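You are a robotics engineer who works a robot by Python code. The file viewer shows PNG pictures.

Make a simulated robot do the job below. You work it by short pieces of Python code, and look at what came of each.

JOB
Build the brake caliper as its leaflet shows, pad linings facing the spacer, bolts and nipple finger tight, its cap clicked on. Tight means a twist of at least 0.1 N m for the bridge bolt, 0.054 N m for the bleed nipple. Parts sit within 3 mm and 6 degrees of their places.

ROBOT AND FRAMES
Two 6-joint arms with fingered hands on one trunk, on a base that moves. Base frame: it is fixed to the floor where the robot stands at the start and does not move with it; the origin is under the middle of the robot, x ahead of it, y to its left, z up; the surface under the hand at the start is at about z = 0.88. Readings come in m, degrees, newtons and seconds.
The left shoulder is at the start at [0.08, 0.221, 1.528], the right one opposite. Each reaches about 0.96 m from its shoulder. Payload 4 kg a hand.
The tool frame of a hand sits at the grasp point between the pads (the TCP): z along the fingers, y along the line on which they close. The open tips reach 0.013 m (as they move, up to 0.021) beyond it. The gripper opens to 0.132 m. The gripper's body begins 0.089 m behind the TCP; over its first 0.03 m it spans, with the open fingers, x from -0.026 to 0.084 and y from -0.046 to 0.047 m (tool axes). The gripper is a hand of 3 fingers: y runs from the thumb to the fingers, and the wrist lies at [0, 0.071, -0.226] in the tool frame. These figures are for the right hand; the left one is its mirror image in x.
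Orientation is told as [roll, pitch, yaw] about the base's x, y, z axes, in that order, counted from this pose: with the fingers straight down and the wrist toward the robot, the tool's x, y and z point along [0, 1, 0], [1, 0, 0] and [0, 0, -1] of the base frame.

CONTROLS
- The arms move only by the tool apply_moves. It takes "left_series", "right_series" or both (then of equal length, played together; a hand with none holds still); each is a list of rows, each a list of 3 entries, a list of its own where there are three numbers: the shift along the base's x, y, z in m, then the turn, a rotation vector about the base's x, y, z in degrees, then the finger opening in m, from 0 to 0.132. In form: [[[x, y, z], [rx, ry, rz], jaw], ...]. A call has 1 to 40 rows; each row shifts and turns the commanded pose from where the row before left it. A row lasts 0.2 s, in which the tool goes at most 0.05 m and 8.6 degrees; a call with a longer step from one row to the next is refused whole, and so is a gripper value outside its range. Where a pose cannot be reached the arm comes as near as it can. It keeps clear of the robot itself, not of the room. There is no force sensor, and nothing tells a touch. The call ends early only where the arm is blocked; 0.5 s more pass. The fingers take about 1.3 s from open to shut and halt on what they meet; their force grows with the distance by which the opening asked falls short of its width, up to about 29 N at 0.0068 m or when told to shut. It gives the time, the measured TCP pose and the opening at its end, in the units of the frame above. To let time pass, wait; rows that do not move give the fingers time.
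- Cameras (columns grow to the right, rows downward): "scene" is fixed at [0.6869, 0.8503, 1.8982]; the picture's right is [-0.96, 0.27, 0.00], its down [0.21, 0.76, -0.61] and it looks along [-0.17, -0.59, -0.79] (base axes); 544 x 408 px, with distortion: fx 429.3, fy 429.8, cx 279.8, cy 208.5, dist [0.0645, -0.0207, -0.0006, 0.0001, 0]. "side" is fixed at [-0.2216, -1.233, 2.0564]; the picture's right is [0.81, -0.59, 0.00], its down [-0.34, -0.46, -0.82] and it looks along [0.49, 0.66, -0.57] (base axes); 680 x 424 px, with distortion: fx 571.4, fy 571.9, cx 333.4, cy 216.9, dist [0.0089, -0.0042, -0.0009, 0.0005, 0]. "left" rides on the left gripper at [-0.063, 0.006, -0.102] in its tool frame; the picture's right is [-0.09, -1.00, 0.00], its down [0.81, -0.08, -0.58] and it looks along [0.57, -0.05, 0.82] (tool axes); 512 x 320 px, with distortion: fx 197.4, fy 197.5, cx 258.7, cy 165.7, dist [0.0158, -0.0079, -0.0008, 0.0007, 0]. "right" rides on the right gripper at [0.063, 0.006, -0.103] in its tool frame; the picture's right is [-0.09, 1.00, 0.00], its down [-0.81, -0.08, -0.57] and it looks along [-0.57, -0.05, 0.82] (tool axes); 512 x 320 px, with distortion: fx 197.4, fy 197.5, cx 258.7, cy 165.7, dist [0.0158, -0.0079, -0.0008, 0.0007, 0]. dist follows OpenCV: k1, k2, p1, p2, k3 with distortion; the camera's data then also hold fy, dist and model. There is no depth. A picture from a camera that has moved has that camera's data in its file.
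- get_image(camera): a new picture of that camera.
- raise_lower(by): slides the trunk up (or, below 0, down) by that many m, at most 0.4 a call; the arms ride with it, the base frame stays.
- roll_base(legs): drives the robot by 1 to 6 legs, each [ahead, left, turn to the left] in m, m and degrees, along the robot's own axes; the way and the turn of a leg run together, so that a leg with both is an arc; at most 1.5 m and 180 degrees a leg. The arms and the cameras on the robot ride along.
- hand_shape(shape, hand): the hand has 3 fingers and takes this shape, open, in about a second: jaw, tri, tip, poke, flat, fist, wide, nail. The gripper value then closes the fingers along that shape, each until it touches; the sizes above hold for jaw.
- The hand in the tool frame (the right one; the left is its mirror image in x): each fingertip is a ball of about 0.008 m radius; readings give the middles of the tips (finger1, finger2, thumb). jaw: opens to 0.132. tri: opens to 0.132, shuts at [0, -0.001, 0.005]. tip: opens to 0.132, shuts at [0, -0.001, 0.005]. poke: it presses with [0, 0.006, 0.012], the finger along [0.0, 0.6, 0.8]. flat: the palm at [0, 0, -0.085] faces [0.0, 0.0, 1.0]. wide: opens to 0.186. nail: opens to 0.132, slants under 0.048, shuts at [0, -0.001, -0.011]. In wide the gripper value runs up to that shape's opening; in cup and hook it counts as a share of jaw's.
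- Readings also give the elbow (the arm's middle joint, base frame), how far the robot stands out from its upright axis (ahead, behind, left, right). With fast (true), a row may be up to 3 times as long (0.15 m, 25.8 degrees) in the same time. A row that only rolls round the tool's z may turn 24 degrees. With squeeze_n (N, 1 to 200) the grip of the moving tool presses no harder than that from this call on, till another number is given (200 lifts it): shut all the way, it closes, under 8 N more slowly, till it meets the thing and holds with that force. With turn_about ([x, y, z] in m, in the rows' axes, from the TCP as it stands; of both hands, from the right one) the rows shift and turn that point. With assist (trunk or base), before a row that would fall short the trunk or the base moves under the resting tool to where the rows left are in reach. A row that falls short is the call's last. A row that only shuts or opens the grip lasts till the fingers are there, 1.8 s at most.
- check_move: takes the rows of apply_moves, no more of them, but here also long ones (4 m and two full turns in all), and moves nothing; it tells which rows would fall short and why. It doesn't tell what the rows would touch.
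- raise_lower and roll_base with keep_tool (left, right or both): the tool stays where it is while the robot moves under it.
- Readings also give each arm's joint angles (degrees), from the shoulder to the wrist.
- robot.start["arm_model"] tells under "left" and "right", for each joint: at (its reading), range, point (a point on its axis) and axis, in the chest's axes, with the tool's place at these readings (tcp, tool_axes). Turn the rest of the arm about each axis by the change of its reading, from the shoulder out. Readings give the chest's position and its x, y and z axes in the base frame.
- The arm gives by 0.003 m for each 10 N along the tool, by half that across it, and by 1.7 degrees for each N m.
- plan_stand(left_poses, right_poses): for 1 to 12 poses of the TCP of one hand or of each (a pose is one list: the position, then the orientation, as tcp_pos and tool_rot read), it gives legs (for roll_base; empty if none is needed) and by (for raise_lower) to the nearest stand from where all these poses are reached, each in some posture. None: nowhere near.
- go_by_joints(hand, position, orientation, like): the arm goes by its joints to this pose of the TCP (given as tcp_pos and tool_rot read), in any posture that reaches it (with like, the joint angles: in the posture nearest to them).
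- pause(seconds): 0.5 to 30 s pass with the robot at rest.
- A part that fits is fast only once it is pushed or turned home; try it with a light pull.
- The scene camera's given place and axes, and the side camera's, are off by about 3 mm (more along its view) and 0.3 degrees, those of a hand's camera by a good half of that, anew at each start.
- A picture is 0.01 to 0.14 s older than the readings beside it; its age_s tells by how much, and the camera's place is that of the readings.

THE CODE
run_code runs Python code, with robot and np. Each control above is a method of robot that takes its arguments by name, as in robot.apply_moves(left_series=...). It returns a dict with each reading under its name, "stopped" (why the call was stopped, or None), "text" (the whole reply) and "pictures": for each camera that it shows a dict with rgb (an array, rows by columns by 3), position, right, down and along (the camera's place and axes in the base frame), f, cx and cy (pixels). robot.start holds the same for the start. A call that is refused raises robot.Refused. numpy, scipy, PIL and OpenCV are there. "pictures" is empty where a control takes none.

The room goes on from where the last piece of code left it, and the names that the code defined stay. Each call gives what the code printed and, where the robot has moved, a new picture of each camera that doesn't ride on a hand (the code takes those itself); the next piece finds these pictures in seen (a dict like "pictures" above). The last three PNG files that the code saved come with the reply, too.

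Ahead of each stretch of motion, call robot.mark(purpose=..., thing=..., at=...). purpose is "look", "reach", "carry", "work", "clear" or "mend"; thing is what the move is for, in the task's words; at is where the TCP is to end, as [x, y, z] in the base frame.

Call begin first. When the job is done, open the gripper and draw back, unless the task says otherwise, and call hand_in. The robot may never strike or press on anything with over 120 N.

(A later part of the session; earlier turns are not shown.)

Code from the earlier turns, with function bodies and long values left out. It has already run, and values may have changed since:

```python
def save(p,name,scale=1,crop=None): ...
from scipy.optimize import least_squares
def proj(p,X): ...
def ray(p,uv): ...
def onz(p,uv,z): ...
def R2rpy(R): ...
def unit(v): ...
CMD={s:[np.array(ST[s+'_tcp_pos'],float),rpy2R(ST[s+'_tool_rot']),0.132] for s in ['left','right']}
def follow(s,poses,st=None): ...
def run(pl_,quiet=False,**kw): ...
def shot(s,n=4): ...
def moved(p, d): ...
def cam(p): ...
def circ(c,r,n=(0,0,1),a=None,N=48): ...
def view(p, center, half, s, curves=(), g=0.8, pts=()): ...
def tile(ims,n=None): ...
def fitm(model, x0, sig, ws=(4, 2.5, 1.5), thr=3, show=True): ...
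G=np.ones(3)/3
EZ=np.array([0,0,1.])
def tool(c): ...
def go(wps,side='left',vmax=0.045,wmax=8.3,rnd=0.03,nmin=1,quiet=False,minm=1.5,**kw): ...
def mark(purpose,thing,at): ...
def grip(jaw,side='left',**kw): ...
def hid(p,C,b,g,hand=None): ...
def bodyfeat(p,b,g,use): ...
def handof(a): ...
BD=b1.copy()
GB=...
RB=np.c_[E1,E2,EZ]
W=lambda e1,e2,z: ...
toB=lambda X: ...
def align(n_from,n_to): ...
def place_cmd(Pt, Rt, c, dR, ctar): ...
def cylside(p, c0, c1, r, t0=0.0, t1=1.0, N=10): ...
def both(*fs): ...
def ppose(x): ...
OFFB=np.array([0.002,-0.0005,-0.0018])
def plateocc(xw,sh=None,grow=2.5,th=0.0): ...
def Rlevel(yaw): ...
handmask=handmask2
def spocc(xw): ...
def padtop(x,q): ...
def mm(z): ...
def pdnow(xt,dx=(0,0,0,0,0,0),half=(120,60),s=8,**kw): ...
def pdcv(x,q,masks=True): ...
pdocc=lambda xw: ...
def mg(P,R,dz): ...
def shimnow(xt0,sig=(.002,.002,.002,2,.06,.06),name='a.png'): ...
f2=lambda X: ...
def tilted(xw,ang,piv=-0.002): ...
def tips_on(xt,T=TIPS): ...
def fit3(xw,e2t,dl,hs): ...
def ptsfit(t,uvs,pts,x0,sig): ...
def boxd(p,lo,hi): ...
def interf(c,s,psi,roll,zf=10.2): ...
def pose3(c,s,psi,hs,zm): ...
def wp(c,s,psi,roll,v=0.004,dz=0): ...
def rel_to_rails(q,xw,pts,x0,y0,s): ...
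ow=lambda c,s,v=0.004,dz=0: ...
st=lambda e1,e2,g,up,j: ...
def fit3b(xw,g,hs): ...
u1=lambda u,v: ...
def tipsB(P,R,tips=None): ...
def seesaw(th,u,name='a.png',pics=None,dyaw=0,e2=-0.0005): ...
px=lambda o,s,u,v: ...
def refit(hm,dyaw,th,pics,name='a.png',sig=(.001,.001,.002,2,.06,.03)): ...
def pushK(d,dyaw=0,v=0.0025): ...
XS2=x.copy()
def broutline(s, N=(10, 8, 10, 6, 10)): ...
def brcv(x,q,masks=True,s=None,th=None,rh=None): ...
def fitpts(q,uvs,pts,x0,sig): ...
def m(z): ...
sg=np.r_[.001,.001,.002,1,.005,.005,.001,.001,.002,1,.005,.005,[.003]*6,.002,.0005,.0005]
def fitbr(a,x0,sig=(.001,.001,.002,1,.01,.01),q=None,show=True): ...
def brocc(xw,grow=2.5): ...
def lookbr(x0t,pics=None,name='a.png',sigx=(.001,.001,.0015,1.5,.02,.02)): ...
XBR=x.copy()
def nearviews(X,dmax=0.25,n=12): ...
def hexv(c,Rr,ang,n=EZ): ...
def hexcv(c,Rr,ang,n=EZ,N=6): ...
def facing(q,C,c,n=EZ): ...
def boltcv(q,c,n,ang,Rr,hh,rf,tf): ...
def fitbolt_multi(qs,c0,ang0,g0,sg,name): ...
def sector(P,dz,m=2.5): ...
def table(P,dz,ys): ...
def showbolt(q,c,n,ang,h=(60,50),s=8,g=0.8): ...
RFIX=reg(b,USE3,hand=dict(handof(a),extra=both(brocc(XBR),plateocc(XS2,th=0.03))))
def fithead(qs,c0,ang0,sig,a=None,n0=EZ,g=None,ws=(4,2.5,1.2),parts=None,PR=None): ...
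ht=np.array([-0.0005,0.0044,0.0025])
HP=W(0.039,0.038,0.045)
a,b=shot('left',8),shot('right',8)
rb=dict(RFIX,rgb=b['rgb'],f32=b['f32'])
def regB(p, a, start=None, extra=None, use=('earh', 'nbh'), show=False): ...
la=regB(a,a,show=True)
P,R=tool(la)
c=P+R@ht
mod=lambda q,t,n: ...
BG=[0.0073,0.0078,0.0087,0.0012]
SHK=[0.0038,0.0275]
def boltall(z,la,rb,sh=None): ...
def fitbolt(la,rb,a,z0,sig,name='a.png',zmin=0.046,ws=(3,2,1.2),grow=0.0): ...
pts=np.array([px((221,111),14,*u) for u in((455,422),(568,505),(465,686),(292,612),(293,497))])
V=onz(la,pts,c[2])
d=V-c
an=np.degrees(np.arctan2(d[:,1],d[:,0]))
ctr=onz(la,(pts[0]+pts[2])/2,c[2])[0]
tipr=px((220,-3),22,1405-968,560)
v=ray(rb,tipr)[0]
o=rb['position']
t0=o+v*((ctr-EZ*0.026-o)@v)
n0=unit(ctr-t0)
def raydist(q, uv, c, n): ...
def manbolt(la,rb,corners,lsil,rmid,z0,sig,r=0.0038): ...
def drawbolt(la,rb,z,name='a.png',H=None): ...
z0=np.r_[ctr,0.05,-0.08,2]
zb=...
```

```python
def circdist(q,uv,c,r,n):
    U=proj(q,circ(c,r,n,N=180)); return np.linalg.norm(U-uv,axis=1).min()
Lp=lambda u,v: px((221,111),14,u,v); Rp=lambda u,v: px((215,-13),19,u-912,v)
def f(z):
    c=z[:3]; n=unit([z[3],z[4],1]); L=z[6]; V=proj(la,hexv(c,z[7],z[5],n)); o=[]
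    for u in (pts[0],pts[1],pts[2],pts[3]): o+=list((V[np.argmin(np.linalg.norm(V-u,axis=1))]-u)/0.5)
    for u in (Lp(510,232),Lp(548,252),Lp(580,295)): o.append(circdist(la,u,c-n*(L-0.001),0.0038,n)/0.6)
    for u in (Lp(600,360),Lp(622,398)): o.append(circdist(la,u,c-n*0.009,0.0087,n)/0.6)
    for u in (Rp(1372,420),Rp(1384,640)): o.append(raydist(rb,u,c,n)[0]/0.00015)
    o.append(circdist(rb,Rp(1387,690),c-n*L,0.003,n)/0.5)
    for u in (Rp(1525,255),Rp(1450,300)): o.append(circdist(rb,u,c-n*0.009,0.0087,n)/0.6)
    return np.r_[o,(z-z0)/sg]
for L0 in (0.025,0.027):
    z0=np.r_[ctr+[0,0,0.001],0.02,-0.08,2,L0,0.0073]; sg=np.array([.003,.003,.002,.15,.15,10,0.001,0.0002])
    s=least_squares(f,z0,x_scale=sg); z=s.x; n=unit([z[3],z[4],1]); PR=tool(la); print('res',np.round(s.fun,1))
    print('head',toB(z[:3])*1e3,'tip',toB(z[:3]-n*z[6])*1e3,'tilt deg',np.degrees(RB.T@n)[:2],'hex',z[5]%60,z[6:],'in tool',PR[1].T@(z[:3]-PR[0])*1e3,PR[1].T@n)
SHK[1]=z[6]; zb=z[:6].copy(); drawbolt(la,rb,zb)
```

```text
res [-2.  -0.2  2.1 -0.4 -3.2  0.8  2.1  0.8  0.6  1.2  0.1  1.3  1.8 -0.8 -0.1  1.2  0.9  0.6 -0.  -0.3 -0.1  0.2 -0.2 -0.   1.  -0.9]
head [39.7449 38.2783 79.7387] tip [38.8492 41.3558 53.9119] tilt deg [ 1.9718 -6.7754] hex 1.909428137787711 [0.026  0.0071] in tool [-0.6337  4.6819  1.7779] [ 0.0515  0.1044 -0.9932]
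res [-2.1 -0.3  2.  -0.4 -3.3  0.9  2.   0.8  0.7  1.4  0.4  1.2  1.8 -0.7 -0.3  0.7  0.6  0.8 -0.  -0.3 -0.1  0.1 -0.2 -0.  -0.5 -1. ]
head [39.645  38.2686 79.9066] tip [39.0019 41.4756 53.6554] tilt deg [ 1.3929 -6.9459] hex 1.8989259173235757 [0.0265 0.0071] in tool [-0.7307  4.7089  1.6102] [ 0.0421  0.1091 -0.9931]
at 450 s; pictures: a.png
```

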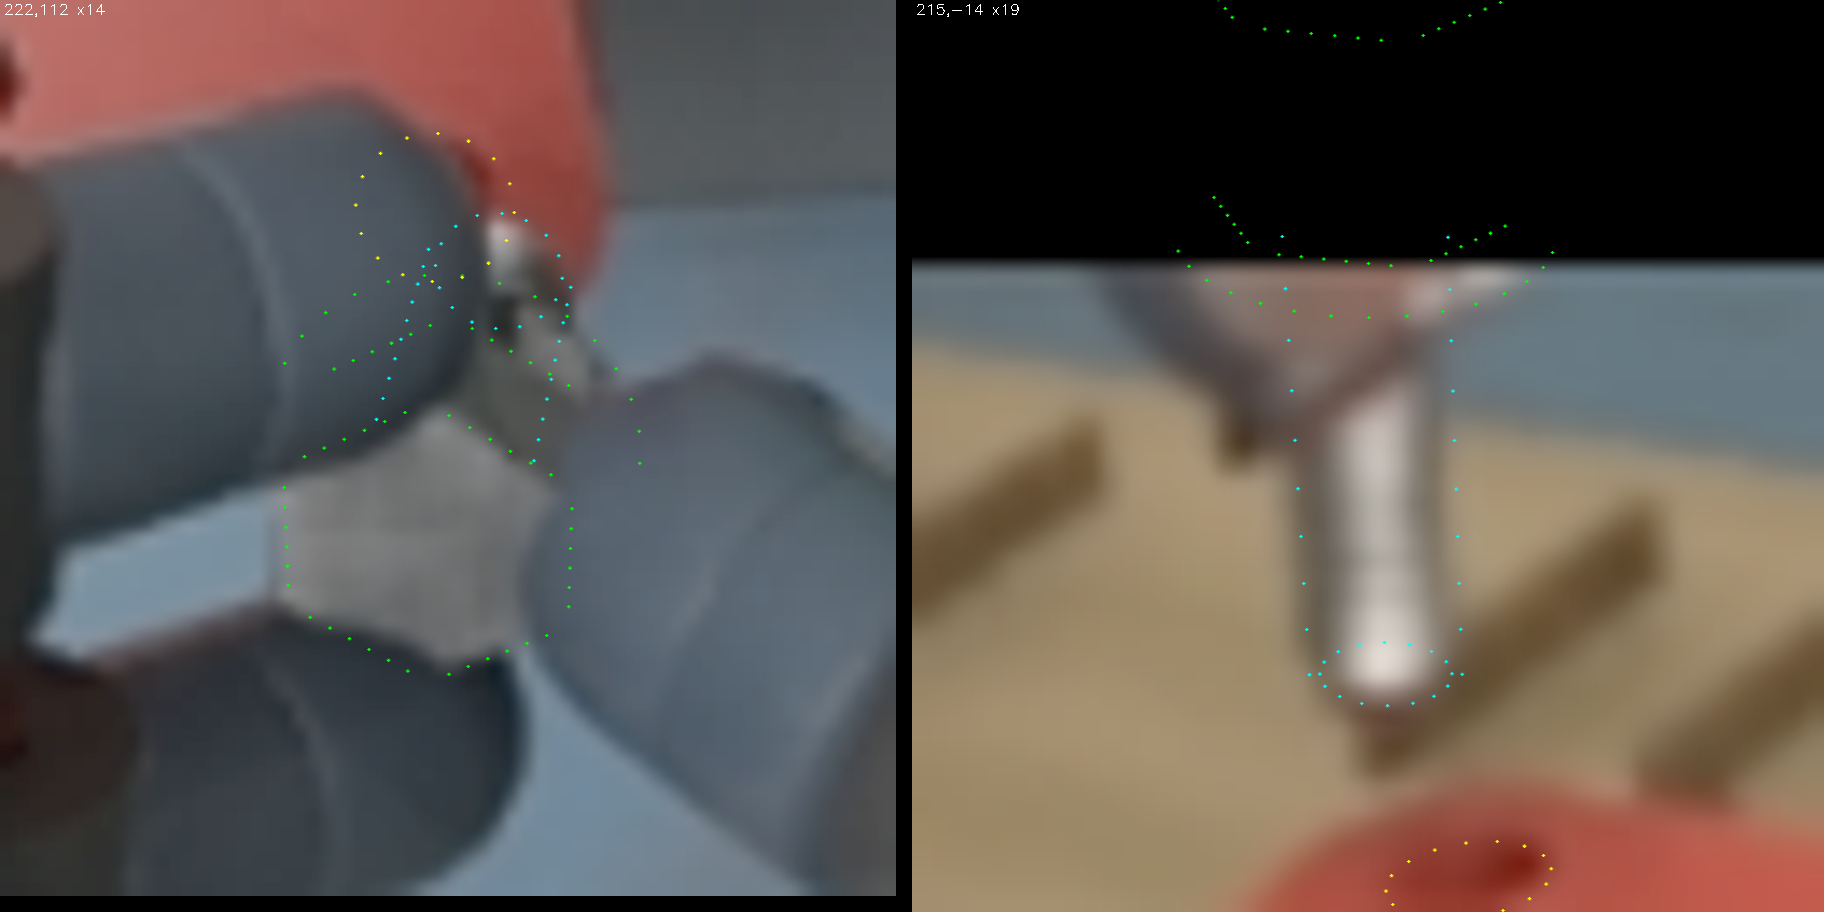

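```python
n=unit([zb[3],zb[4],1]); n=unit(n+RB@np.array([0.005,0.006,0])); tip=zb[:3]-unit([zb[3],zb[4],1])*SHK[1]
oB,AB=ppose(XBR); HP=oB+AB@[0.039,0.038,0]; HM=oB+AB@[0.039,-0.038,0]; print(toB(HP)*1e3,toB(HM)*1e3)
dR=align(n,EZ); Pn,Rn=place_cmd(P,R,tip,dR,HP+[0,0,0.0025]); print(mg(Pn,Rn,0))
zt=(PR[1].T@(zb[:3]-PR[0]),PR[1].T@unit([zb[3],zb[4],1]),zb[5]-R2rpy(R)[2])
go([(Pn,Rn,0,0.004)],minm=0.5,wmax=3)
def look2B(extra=None):
    a,b=shot('left',8),shot('right',8); la=regB(a,a,extra=extra); rb=dict(RFIX,rgb=b['rgb'],f32=b['f32']); return a,la,rb
def zpred(zt,la):
    P,R=tool(la); n=R@zt[1]; return np.r_[P+R@zt[0],n[0]/n[2],n[1]/n[2],zt[2]+R2rpy(R)[2]]
a,la,rb=look2B(); zb=zpred(zt,la); print(a['tips'],toB(zb[:3])*1e3,toB(zb[:3]-unit([zb[3],zb[4],1])*SHK[1])*1e3); drawbolt(la,rb,zb)
```

```text
[38.9737 37.5947 45.4376] [ 38.8728 -38.4047  45.1607]
(np.float64(6.7), [-31, 27, 0, 69, -32, -108, -67])
left pos [ 0.6229 -0.017   1.0051] rot [2.8, -6.2, -92.2] err mm [0.  0.2 0.8] deg [ 0.   0.1 -0.1] open 0.0035 q [-31.0, 26.8, 0.0, 69.5, -32.3, -108.9, -67.2] t 451.5
[[-0.0126, 0.0097, 0.0049], [0.0118, 0.0068, 0.0041], [-0.0002, -0.0084, 0.0031]] [40.2843 37.2372 73.973 ] [40.1833 37.2957 47.519 ]
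at 451 s; pictures: scene, side, a.png
```

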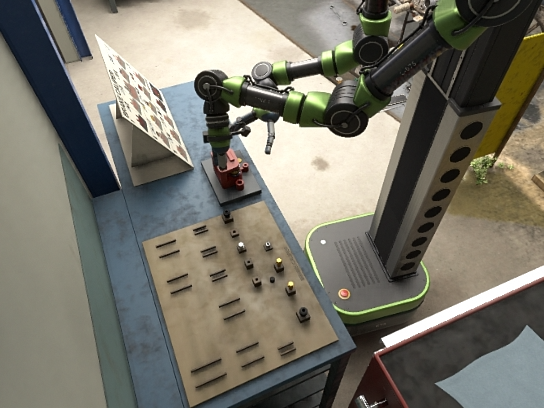

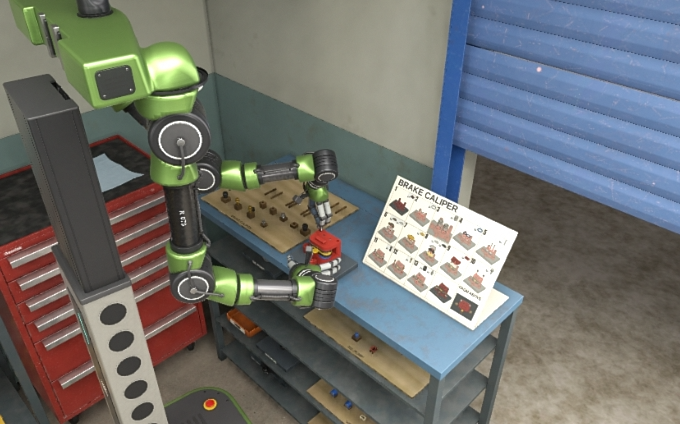

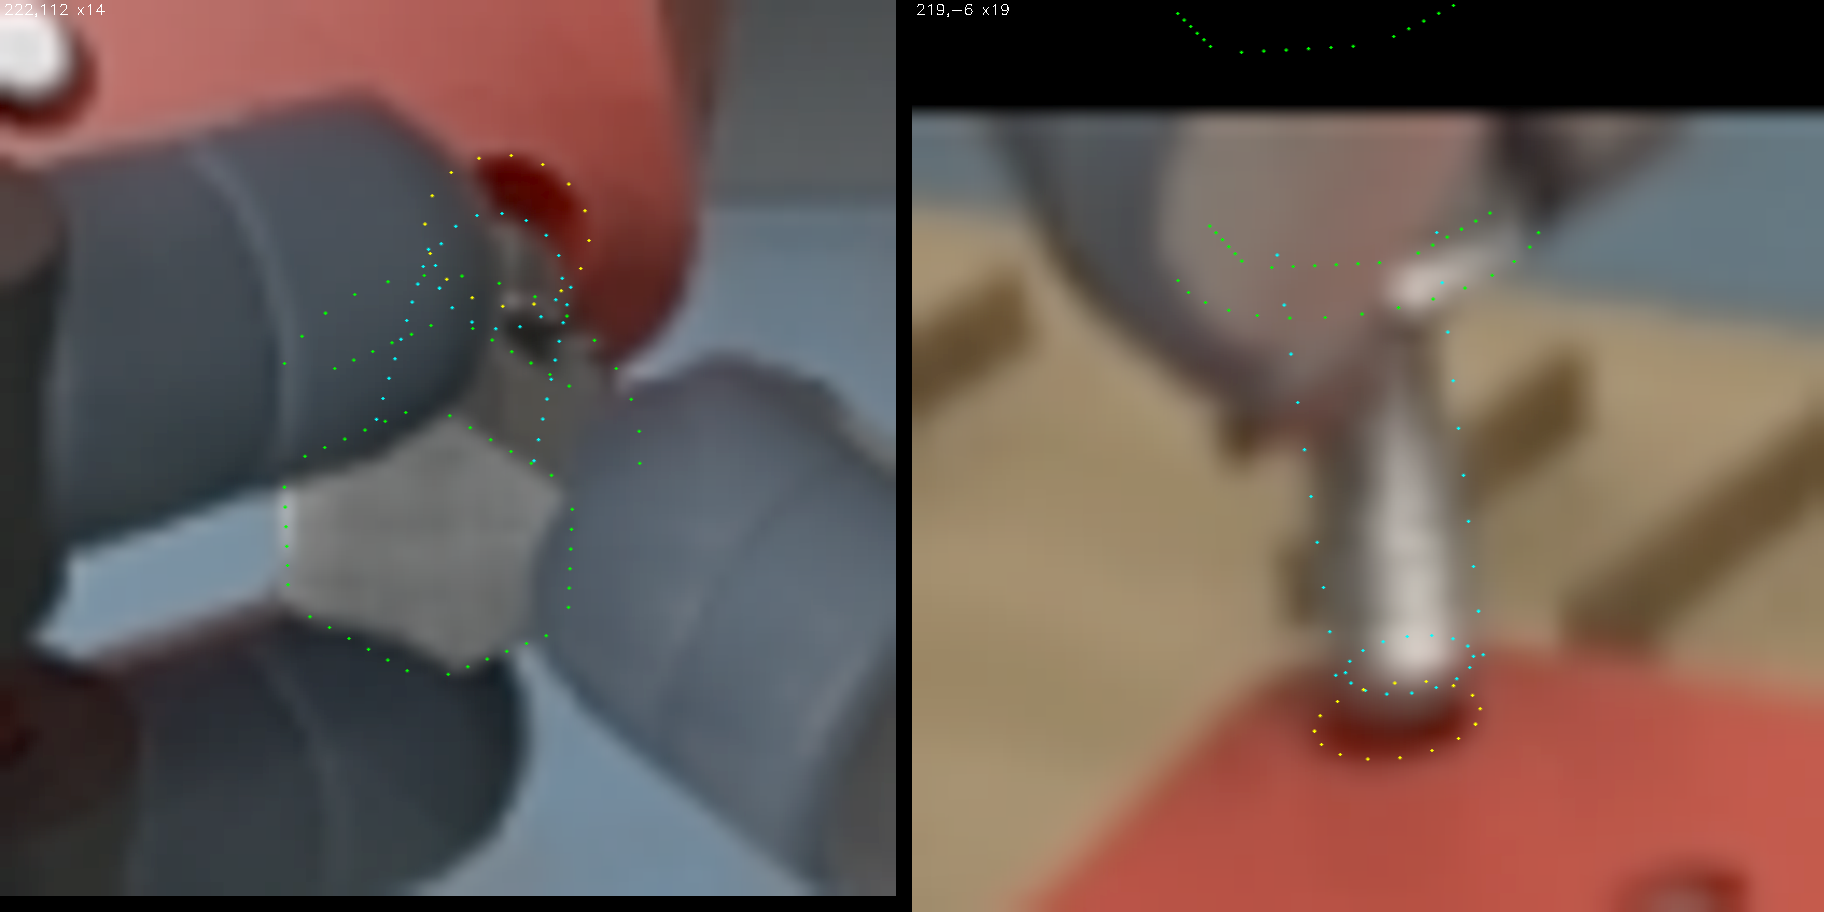

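```python
P0,R_,j=CMD['left']; d=RB@np.array([-0.0012,0.0002,0])
go([(P0+d+[0,0,-0.0005],R_,0,0.002),(P0+d+[0,0,-0.007],R_,0,0.0025)],rnd=0.0005,minm=0.5)
a,la,rb=look2B(); zb=zpred(zt,la); print(a['tips'],toB(zb[:3])*1e3,toB(zb[:3]-unit([zb[3],zb[4],1])*SHK[1])*1e3); drawbolt(la,rb,zb)
```

```text
left pos [ 0.6206 -0.0164  0.9987] rot [2.7, -6.3, -92.2] err mm [-1.   0.8  1.4] deg [-0.1  0.2 -0.1] open 0.0035 q [-31.1, 26.4, 0.0, 69.0, -32.0, -108.2, -66.6] t 452.8
[[-0.0126, 0.0097, 0.0049], [0.0118, 0.0068, 0.0041], [-0.0002, -0.0084, 0.0031]] [38.4172 37.8429 67.4241] [38.1634 37.8557 40.9711]
at 453 s; pictures: scene, side, a.png
```

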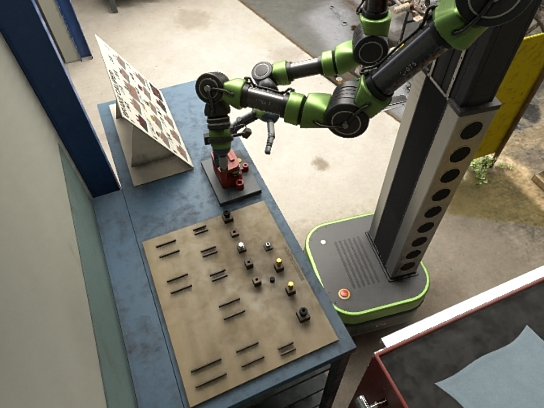

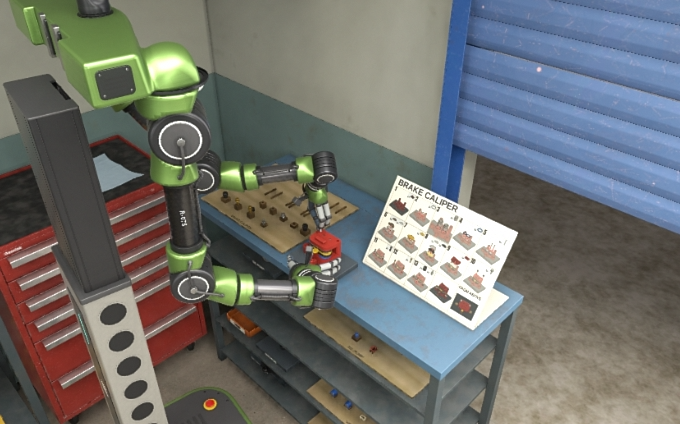

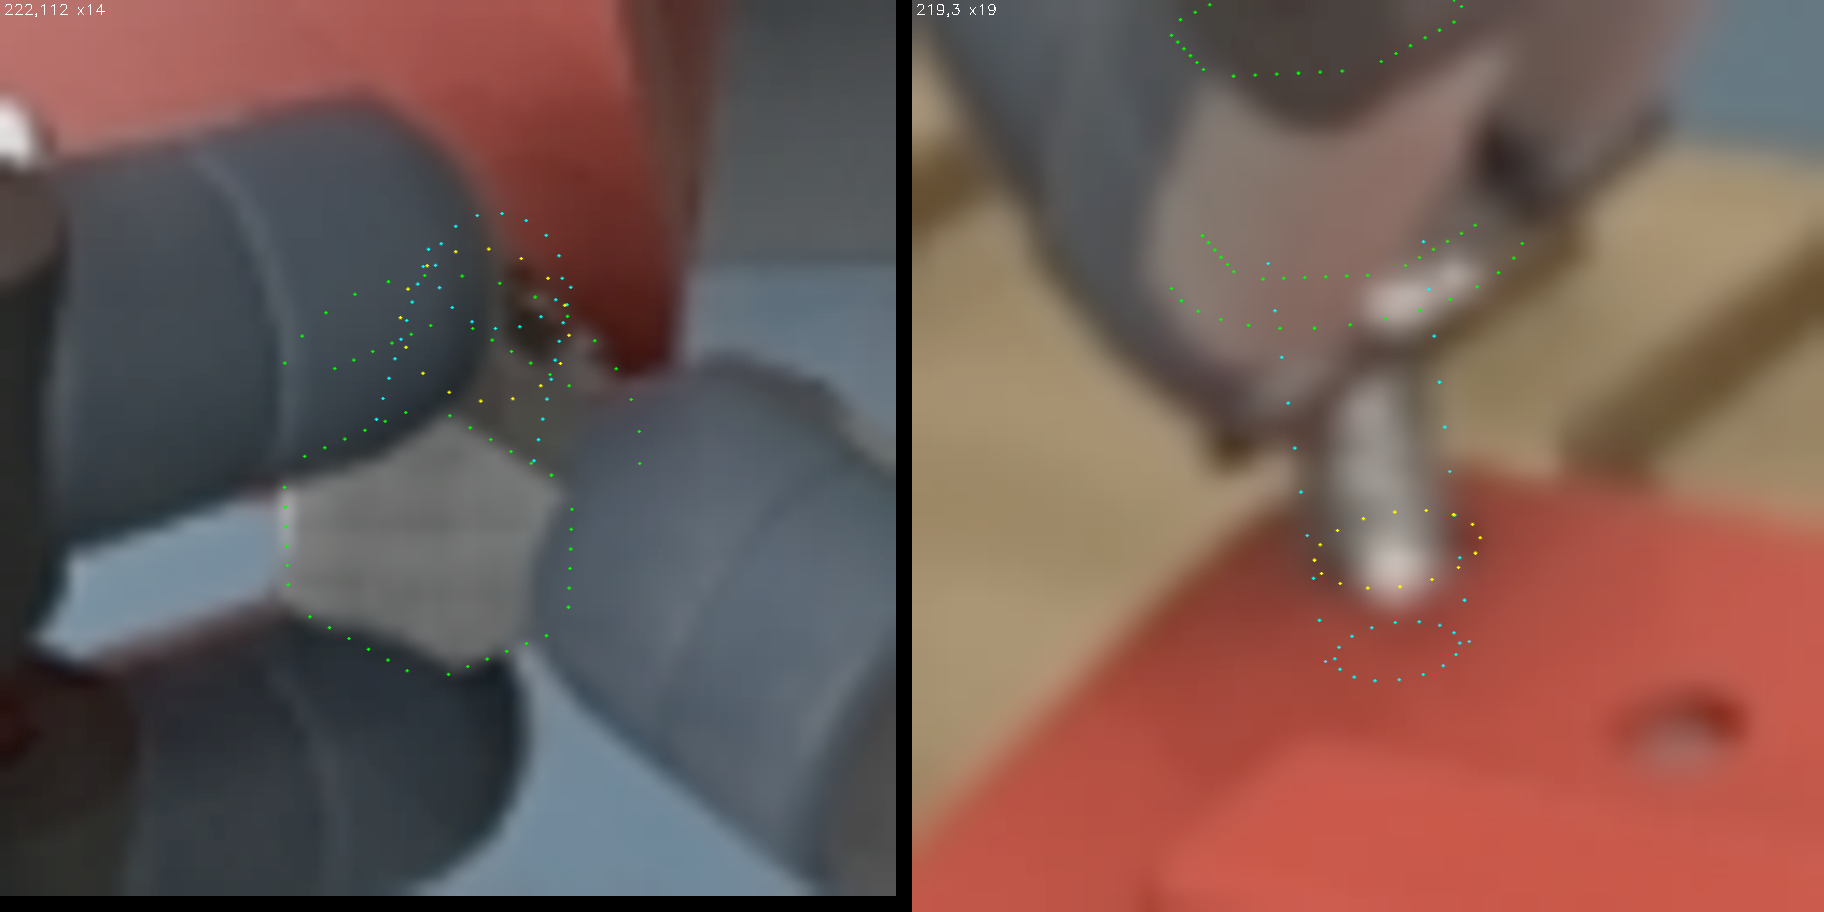

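```python
P0,R_,j=CMD['left']; d=RB@np.array([0.0004,0.0001,0])
go([(P0+d+[0,0,-0.0098],R_,0,0.003)],minm=0.5)
a,la,rb=look2B(); zb=zpred(zt,la); print(a['tips'],toB(zb[:3])*1e3,toB(zb[:3]-unit([zb[3],zb[4],1])*SHK[1])*1e3); drawbolt(la,rb,zb)
save(view(rb,W(0.02,0,0.04),(70,50),10,[np.vstack(brcv(XBR,rb)[0])]),'b.png')
```

```text
left pos [ 0.6224 -0.0157  0.9912] rot [2.8, -6.3, -92.2] err mm [0.4 1.3 3.7] deg [-0.1  0.1 -0.1] open 0.0035 q [-31.0, 26.8, 0.0, 67.1, -31.8, -106.8, -65.8] t 454.1
[[-0.0124, 0.0092, 0.0044], [0.0118, 0.0068, 0.0041], [0.0, -0.0098, 0.003]] [39.6384 37.6242 59.6322] [39.3997 37.6314 33.1791]
at 454 s; pictures: scene, side, a.png, b.png
```

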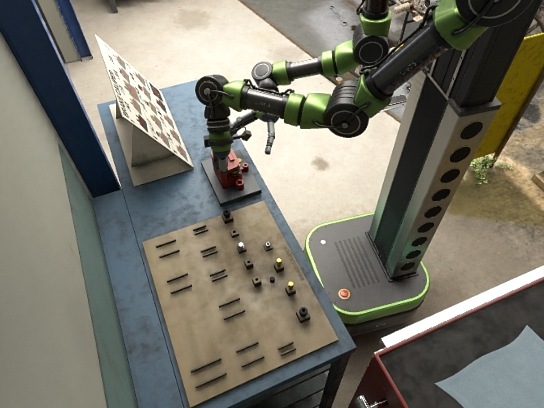

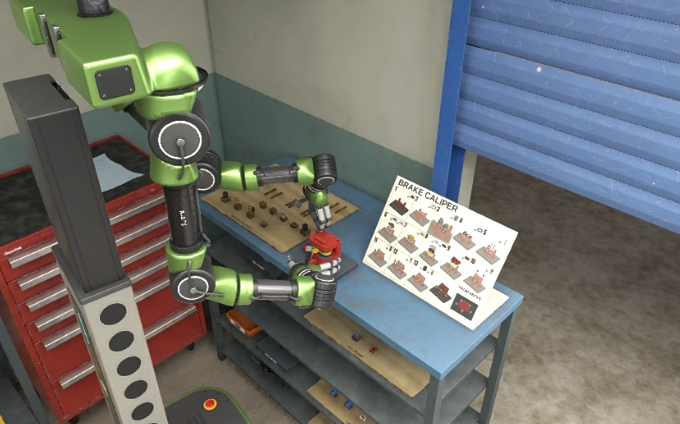

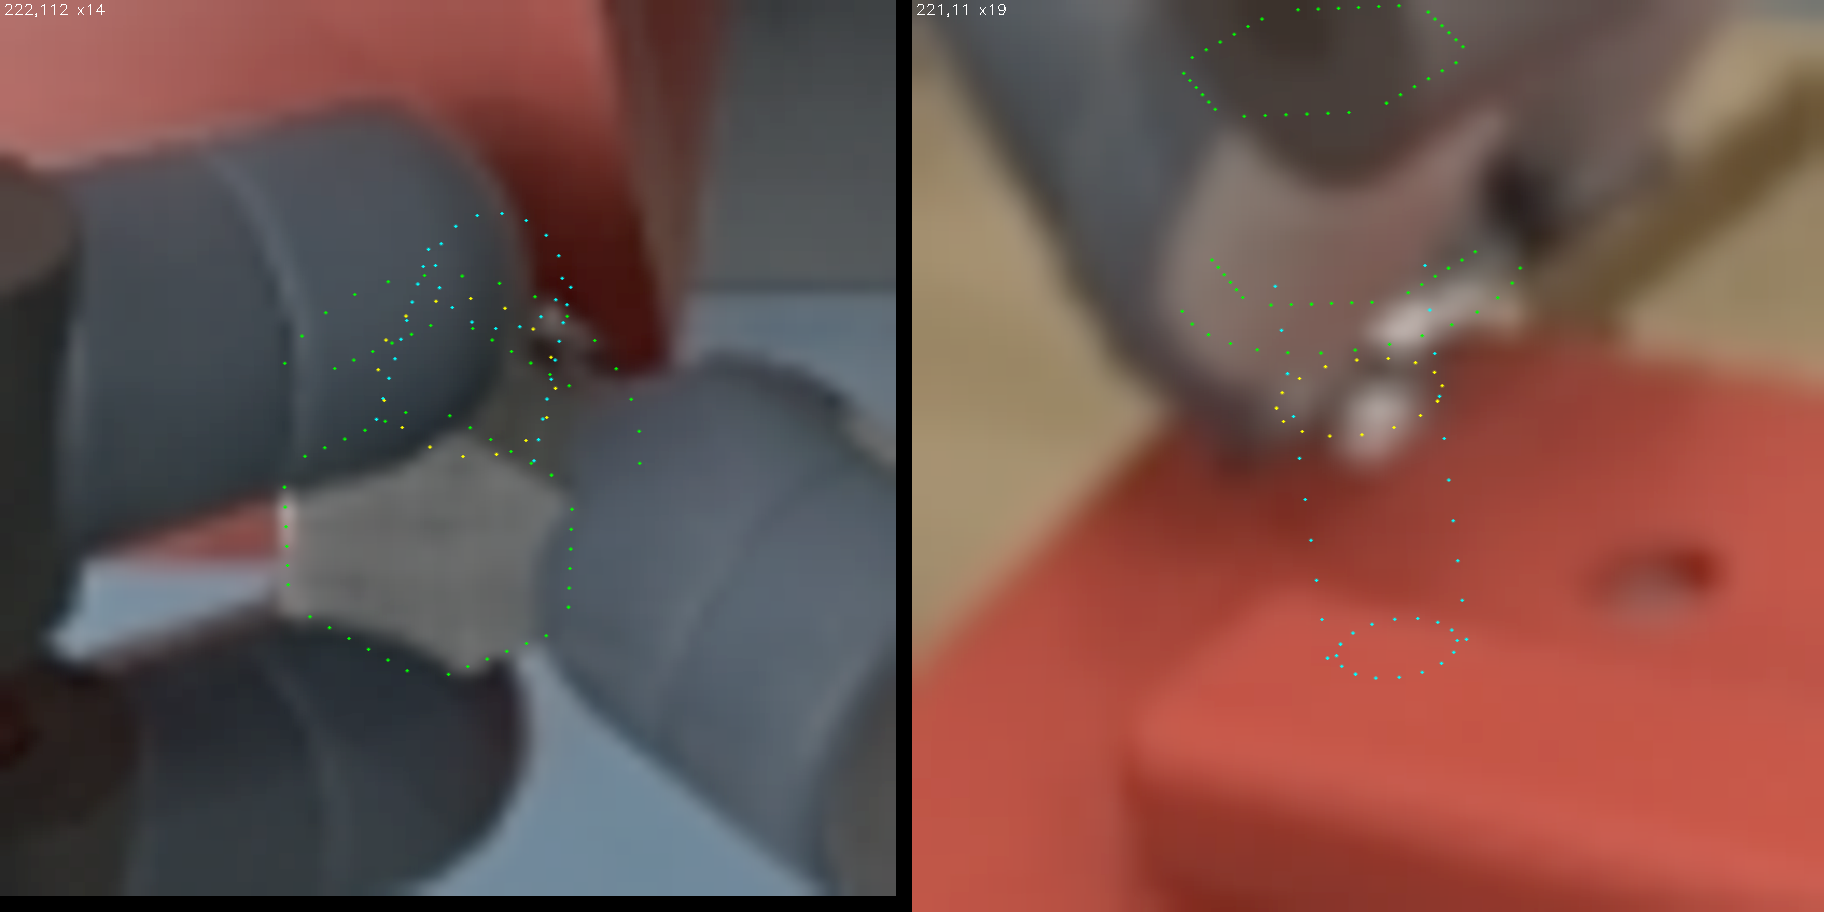

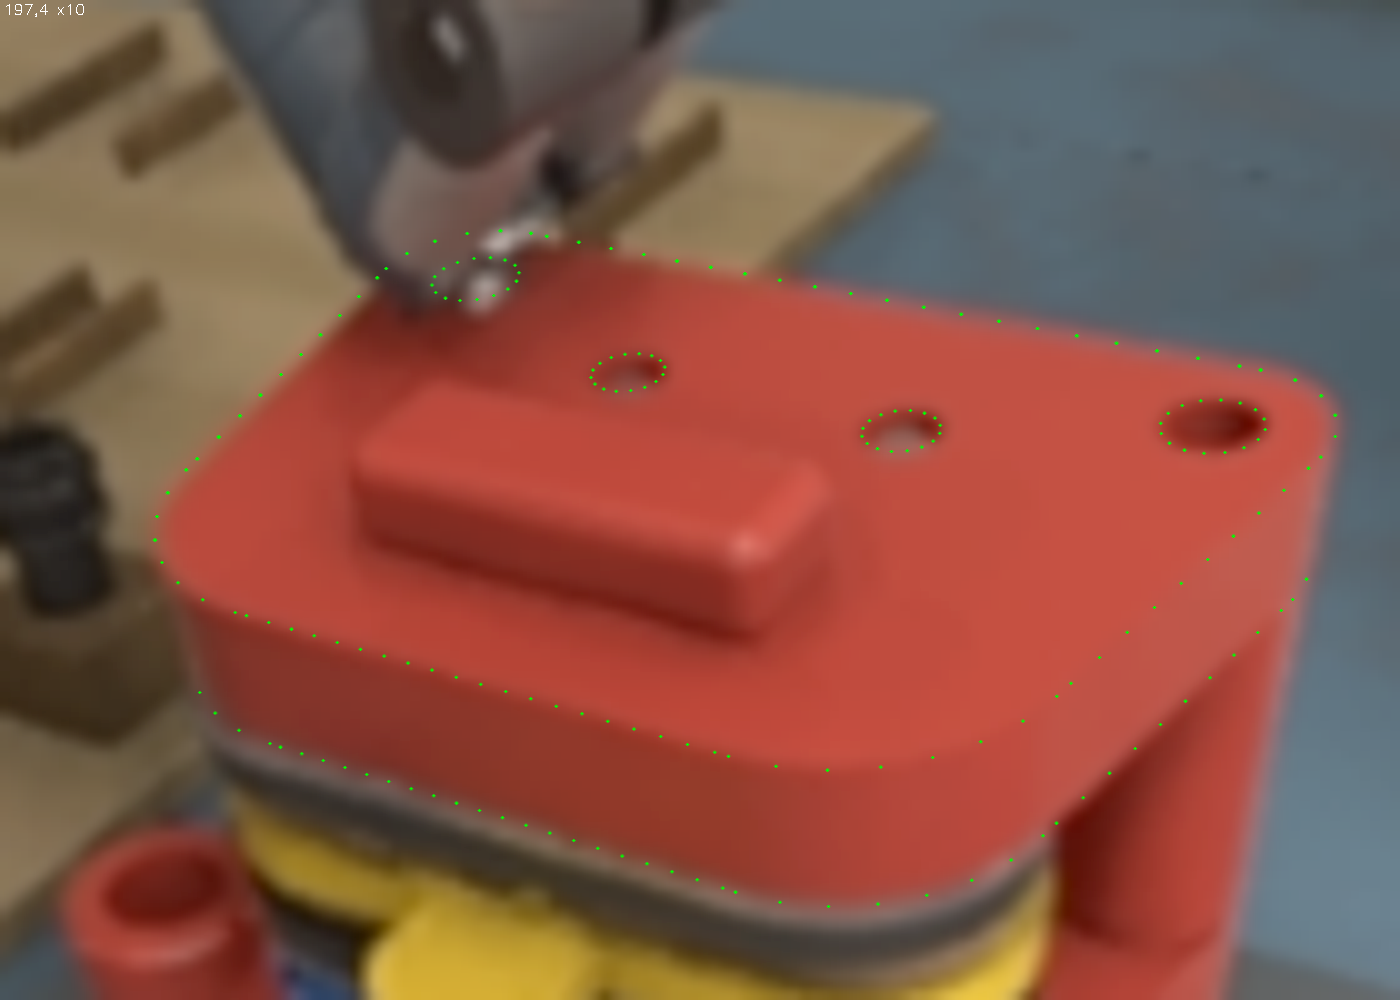

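```python
mark('work','first bridge bolt',HP+[0,0,0.018])
P0,R_,j=CMD['left']
HT=np.array([-0.0006,0.0045,0.004])
Rs=Rlevel(-82); Pn=W(0.039,0.038,0.0600)-Rs@HT+OFFB; print(mg(Pn,Rs,0))
go([(P0+[0,0,0.002],R_,0,0.003)],minm=0.5,quiet=True)
grip(0.018)
go([(Pn,Rs,0.018,0.004)],minm=0.3,wmax=6)
a,la,rb=look2B(); P,R=tool(la); print(toB(P)*1e3,a['tips'])
zb=np.r_[W(0.039,0.038,0.059),0,0,2]; drawbolt(la,rb,zb)
```

```text
(np.float64(2.3), [-32, 34, 0, 54, -32, -113, -57])
opening 0.0187 [[-0.0117, 0.0164, 0.0052], [0.0116, 0.0177, 0.0062], [-0.0005, -0.0175, 0.0046]] [0.6219, -0.0158, 0.9914] t 455.9
left pos [ 0.6223 -0.0147  0.992 ] rot [0.1, 0.2, -82.0] err mm [-0.6  1.6  0.2] deg [ 0.2 -0.1 -0. ] open 0.019 q [-32.0, 33.0, 0.0, 56.1, -32.7, -113.6, -56.7] t 457.0
[40.9694 42.6058 62.1878] [[-0.0117, 0.0164, 0.0052], [0.012, 0.017, 0.0055], [-0.0005, -0.0175, 0.0046]]
at 457 s; pictures: scene, side, a.png
```

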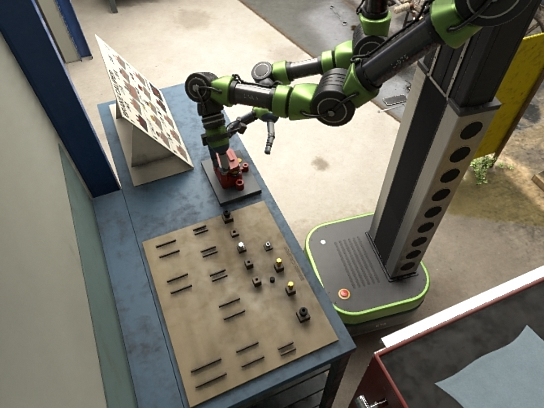

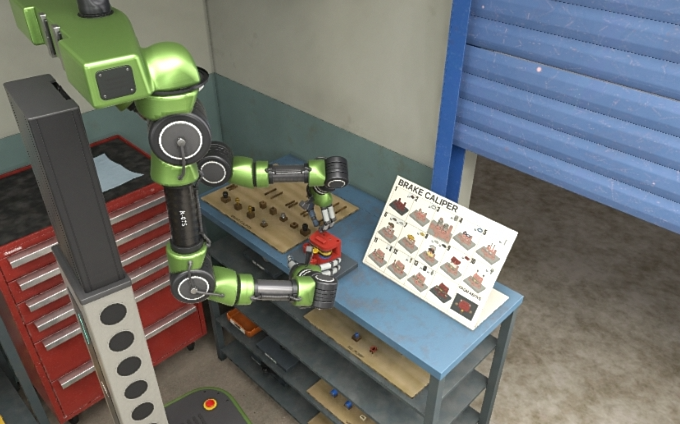

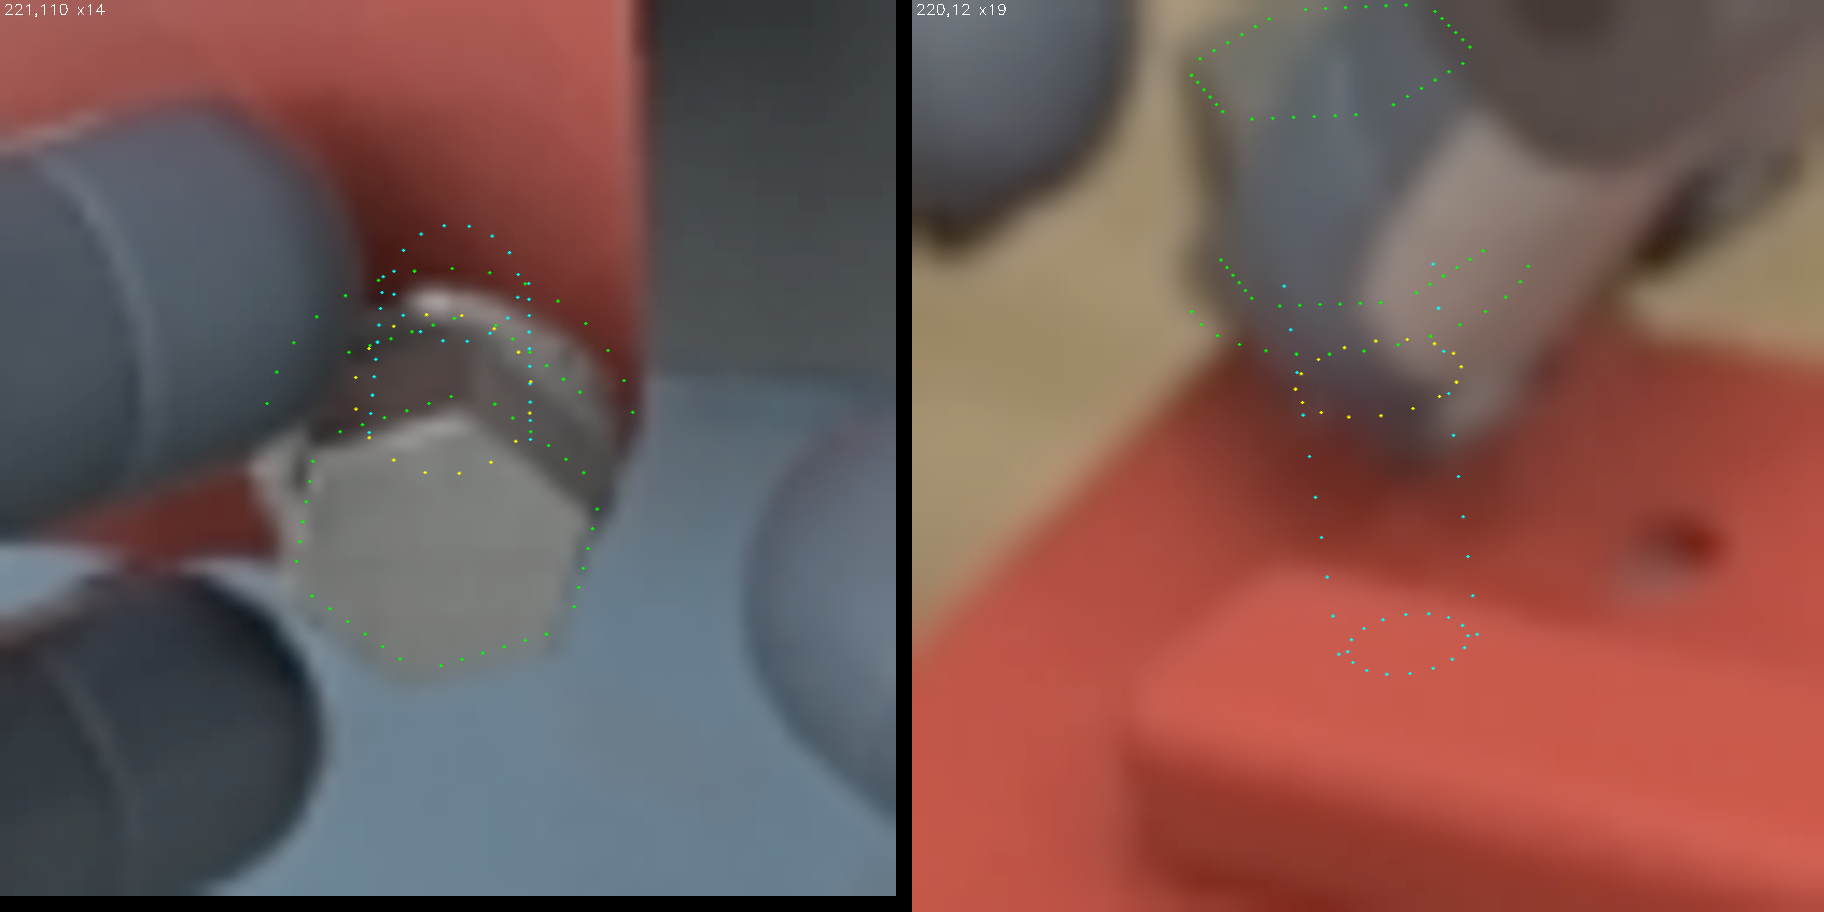

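```python
BG=[0.0072,0.0078,0.0087,0.0012]
def headfit(la,a,z0,ang,zs=0.0015,ts=0.02,name=None,rb=None,axis=None,ps=0.0008):
    c0=axis+[0,0,z0] if axis is not None else z0
    best=None
    mk=lambda z:[k&handmask(la,C,a,grow=-0.0003,PR=tool(la))&(i<6 or i==12) for i,(C,cl,k) in enumerate(boltcv(la,z[:3],[z[3],z[4],1],z[5],*BG))]
    z=np.r_[c0,0,0,ang]; K=mk(z)
    m=lambda z:[(la,C,'any',cl,k) for (C,cl,_),k in zip(boltcv(la,z[:3],[z[3],z[4],1],z[5],*BG),K)]
    z,E=fitm(m,z,[ps,ps,zs,ts,ts,8],ws=(3.5,2.5,1.5,1.0),thr=2)
    PR=tool(la); print('head',toB(z[:3])*1e3,'tilt',np.degrees(RB.T@[z[3],z[4],1])[:2],'hex',round(z[5]%60,1),'in tool',PR[1].T@(z[:3]-PR[0])*1e3)
    return z
AX1=W(0.039,0.038,0)
zb=headfit(la,a,0.0603,-5,axis=AX1); drawbolt(la,rb,zb)
```

```text
n 40 median px 0.13 sd [0.0008 0.0002 0.0015 0.0385 0.042  3.9223]
head [39.1959 37.2064 60.6595] tilt [-2.017  -0.1472] hex 59.9 in tool [-1.6889  5.4299  1.5158]
at 457 s; pictures: a.png
```

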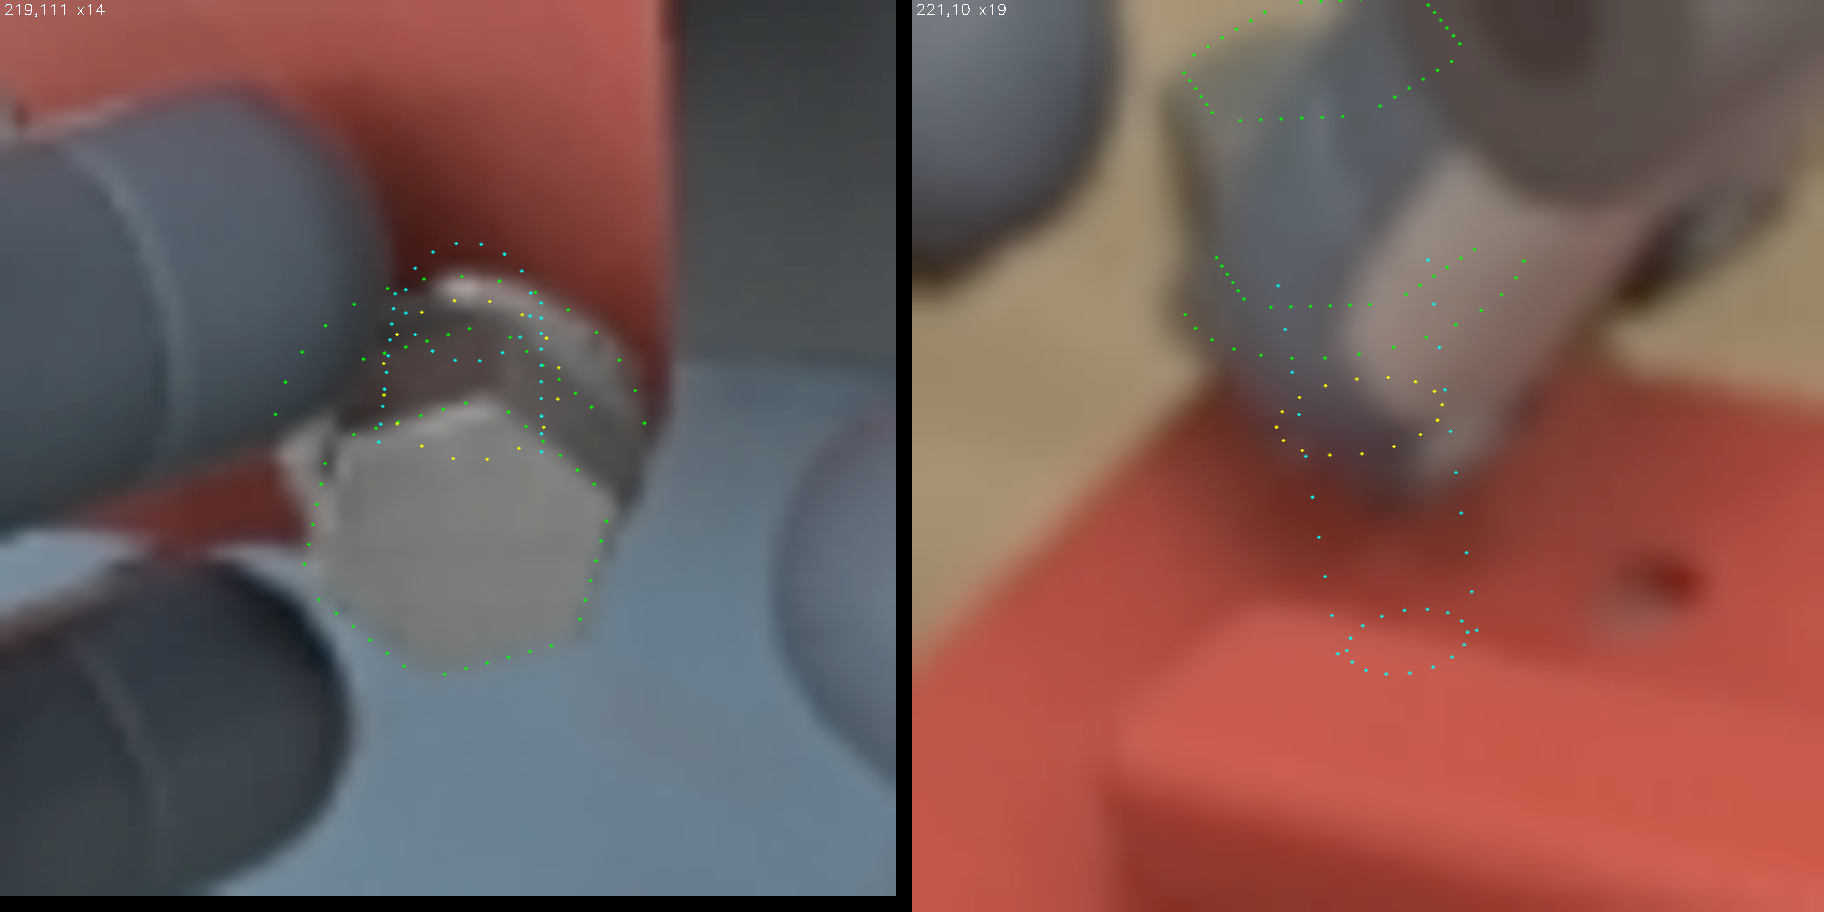

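```python
def arc(C,y0,y1,dz,jaw,ht,step=8.2):
    # command poses that turn the hand about the vertical through C (commanded place of the head)
    n=int(np.ceil(abs(y1-y0)/step))+1; u=np.r_[0.5,np.ones(n-2),0.5] if n>2 else np.ones(n); u=np.cumsum(u)/u.sum()
    jw=(lambda t: jaw) if np.isscalar(jaw) else jaw
    return [[C+[0,0,dz*t]-Rlevel(y0+(y1-y0)*t)@ht,Rlevel(y0+(y1-y0)*t),jw(t)] for t in u]
P,R=tool(la); offv=CMD['left'][0]-P; print(offv*1e3)
HT=np.array([-0.0006,0.0045,0.0])
Cc=W(0.0393,0.0377,0.0628)+offv
run({'left':[[Cc-Rlevel(-82)@HT,Rlevel(-82),0.018]]},quiet=True)
grip(0.0,squeeze_n=14)
a,la,rb=look2B(); zb=headfit(la,a,0.060,0,axis=AX1)
ps=arc(Cc,-82,-196,-0.001,0.0,HT); print(follow('left',ps)[0],len(ps))
run({'left':ps})
a,la,rb=look2B(); print(a['tips'],toB(tool(la)[0])*1e3,(CMD['left'][0]-tool(la)[0])*1e3); zb=headfit(la,a,0.060,6,axis=AX1); drawbolt(la,rb,zb)
```

```text
[ 0.6912 -0.804   0.0122]
opening 0.0025 [[-0.0111, 0.0078, 0.0042], [0.0112, 0.0089, 0.0048], [0.0002, -0.0093, 0.0029]] [0.6223, -0.0165, 0.9926] t 459.1
n 16 median px 0.11 sd [0.0012 0.0004 0.0021 0.0586 0.0637 6.0462]
head [38.9488 37.2533 61.1443] tilt [ 0.634  -0.8179] hex 59.5 in tool [-0.767   4.3039  1.6419]
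3.391131748143792 15
left pos [ 0.6262 -0.0218  0.9936] rot [0.4, -0.3, 164.3] err mm [0.1 1.4 2.2] deg [-0.3  0.4  0.3] open 0.0027 q [-28.0, 14.3, 0.0, 84.9, -8.9, -60.2, -165.9] t 462.7
[[-0.0111, 0.0078, 0.0042], [0.0119, 0.0081, 0.0045], [0.0002, -0.0093, 0.0029]] [42.8243 36.2764 62.8935] [ 1.1573 -1.7268 -1.0814]
n 13 median px 0.08 sd [0.0003 0.001  0.0018 0.0822 0.0454 8.7553]
head [38.9417 37.8452 60.0729] tilt [2.0715 0.0795] hex 12.9 in tool [0.1428 4.1766 2.8331]
at 463 s; pictures: scene, side, a.png
```

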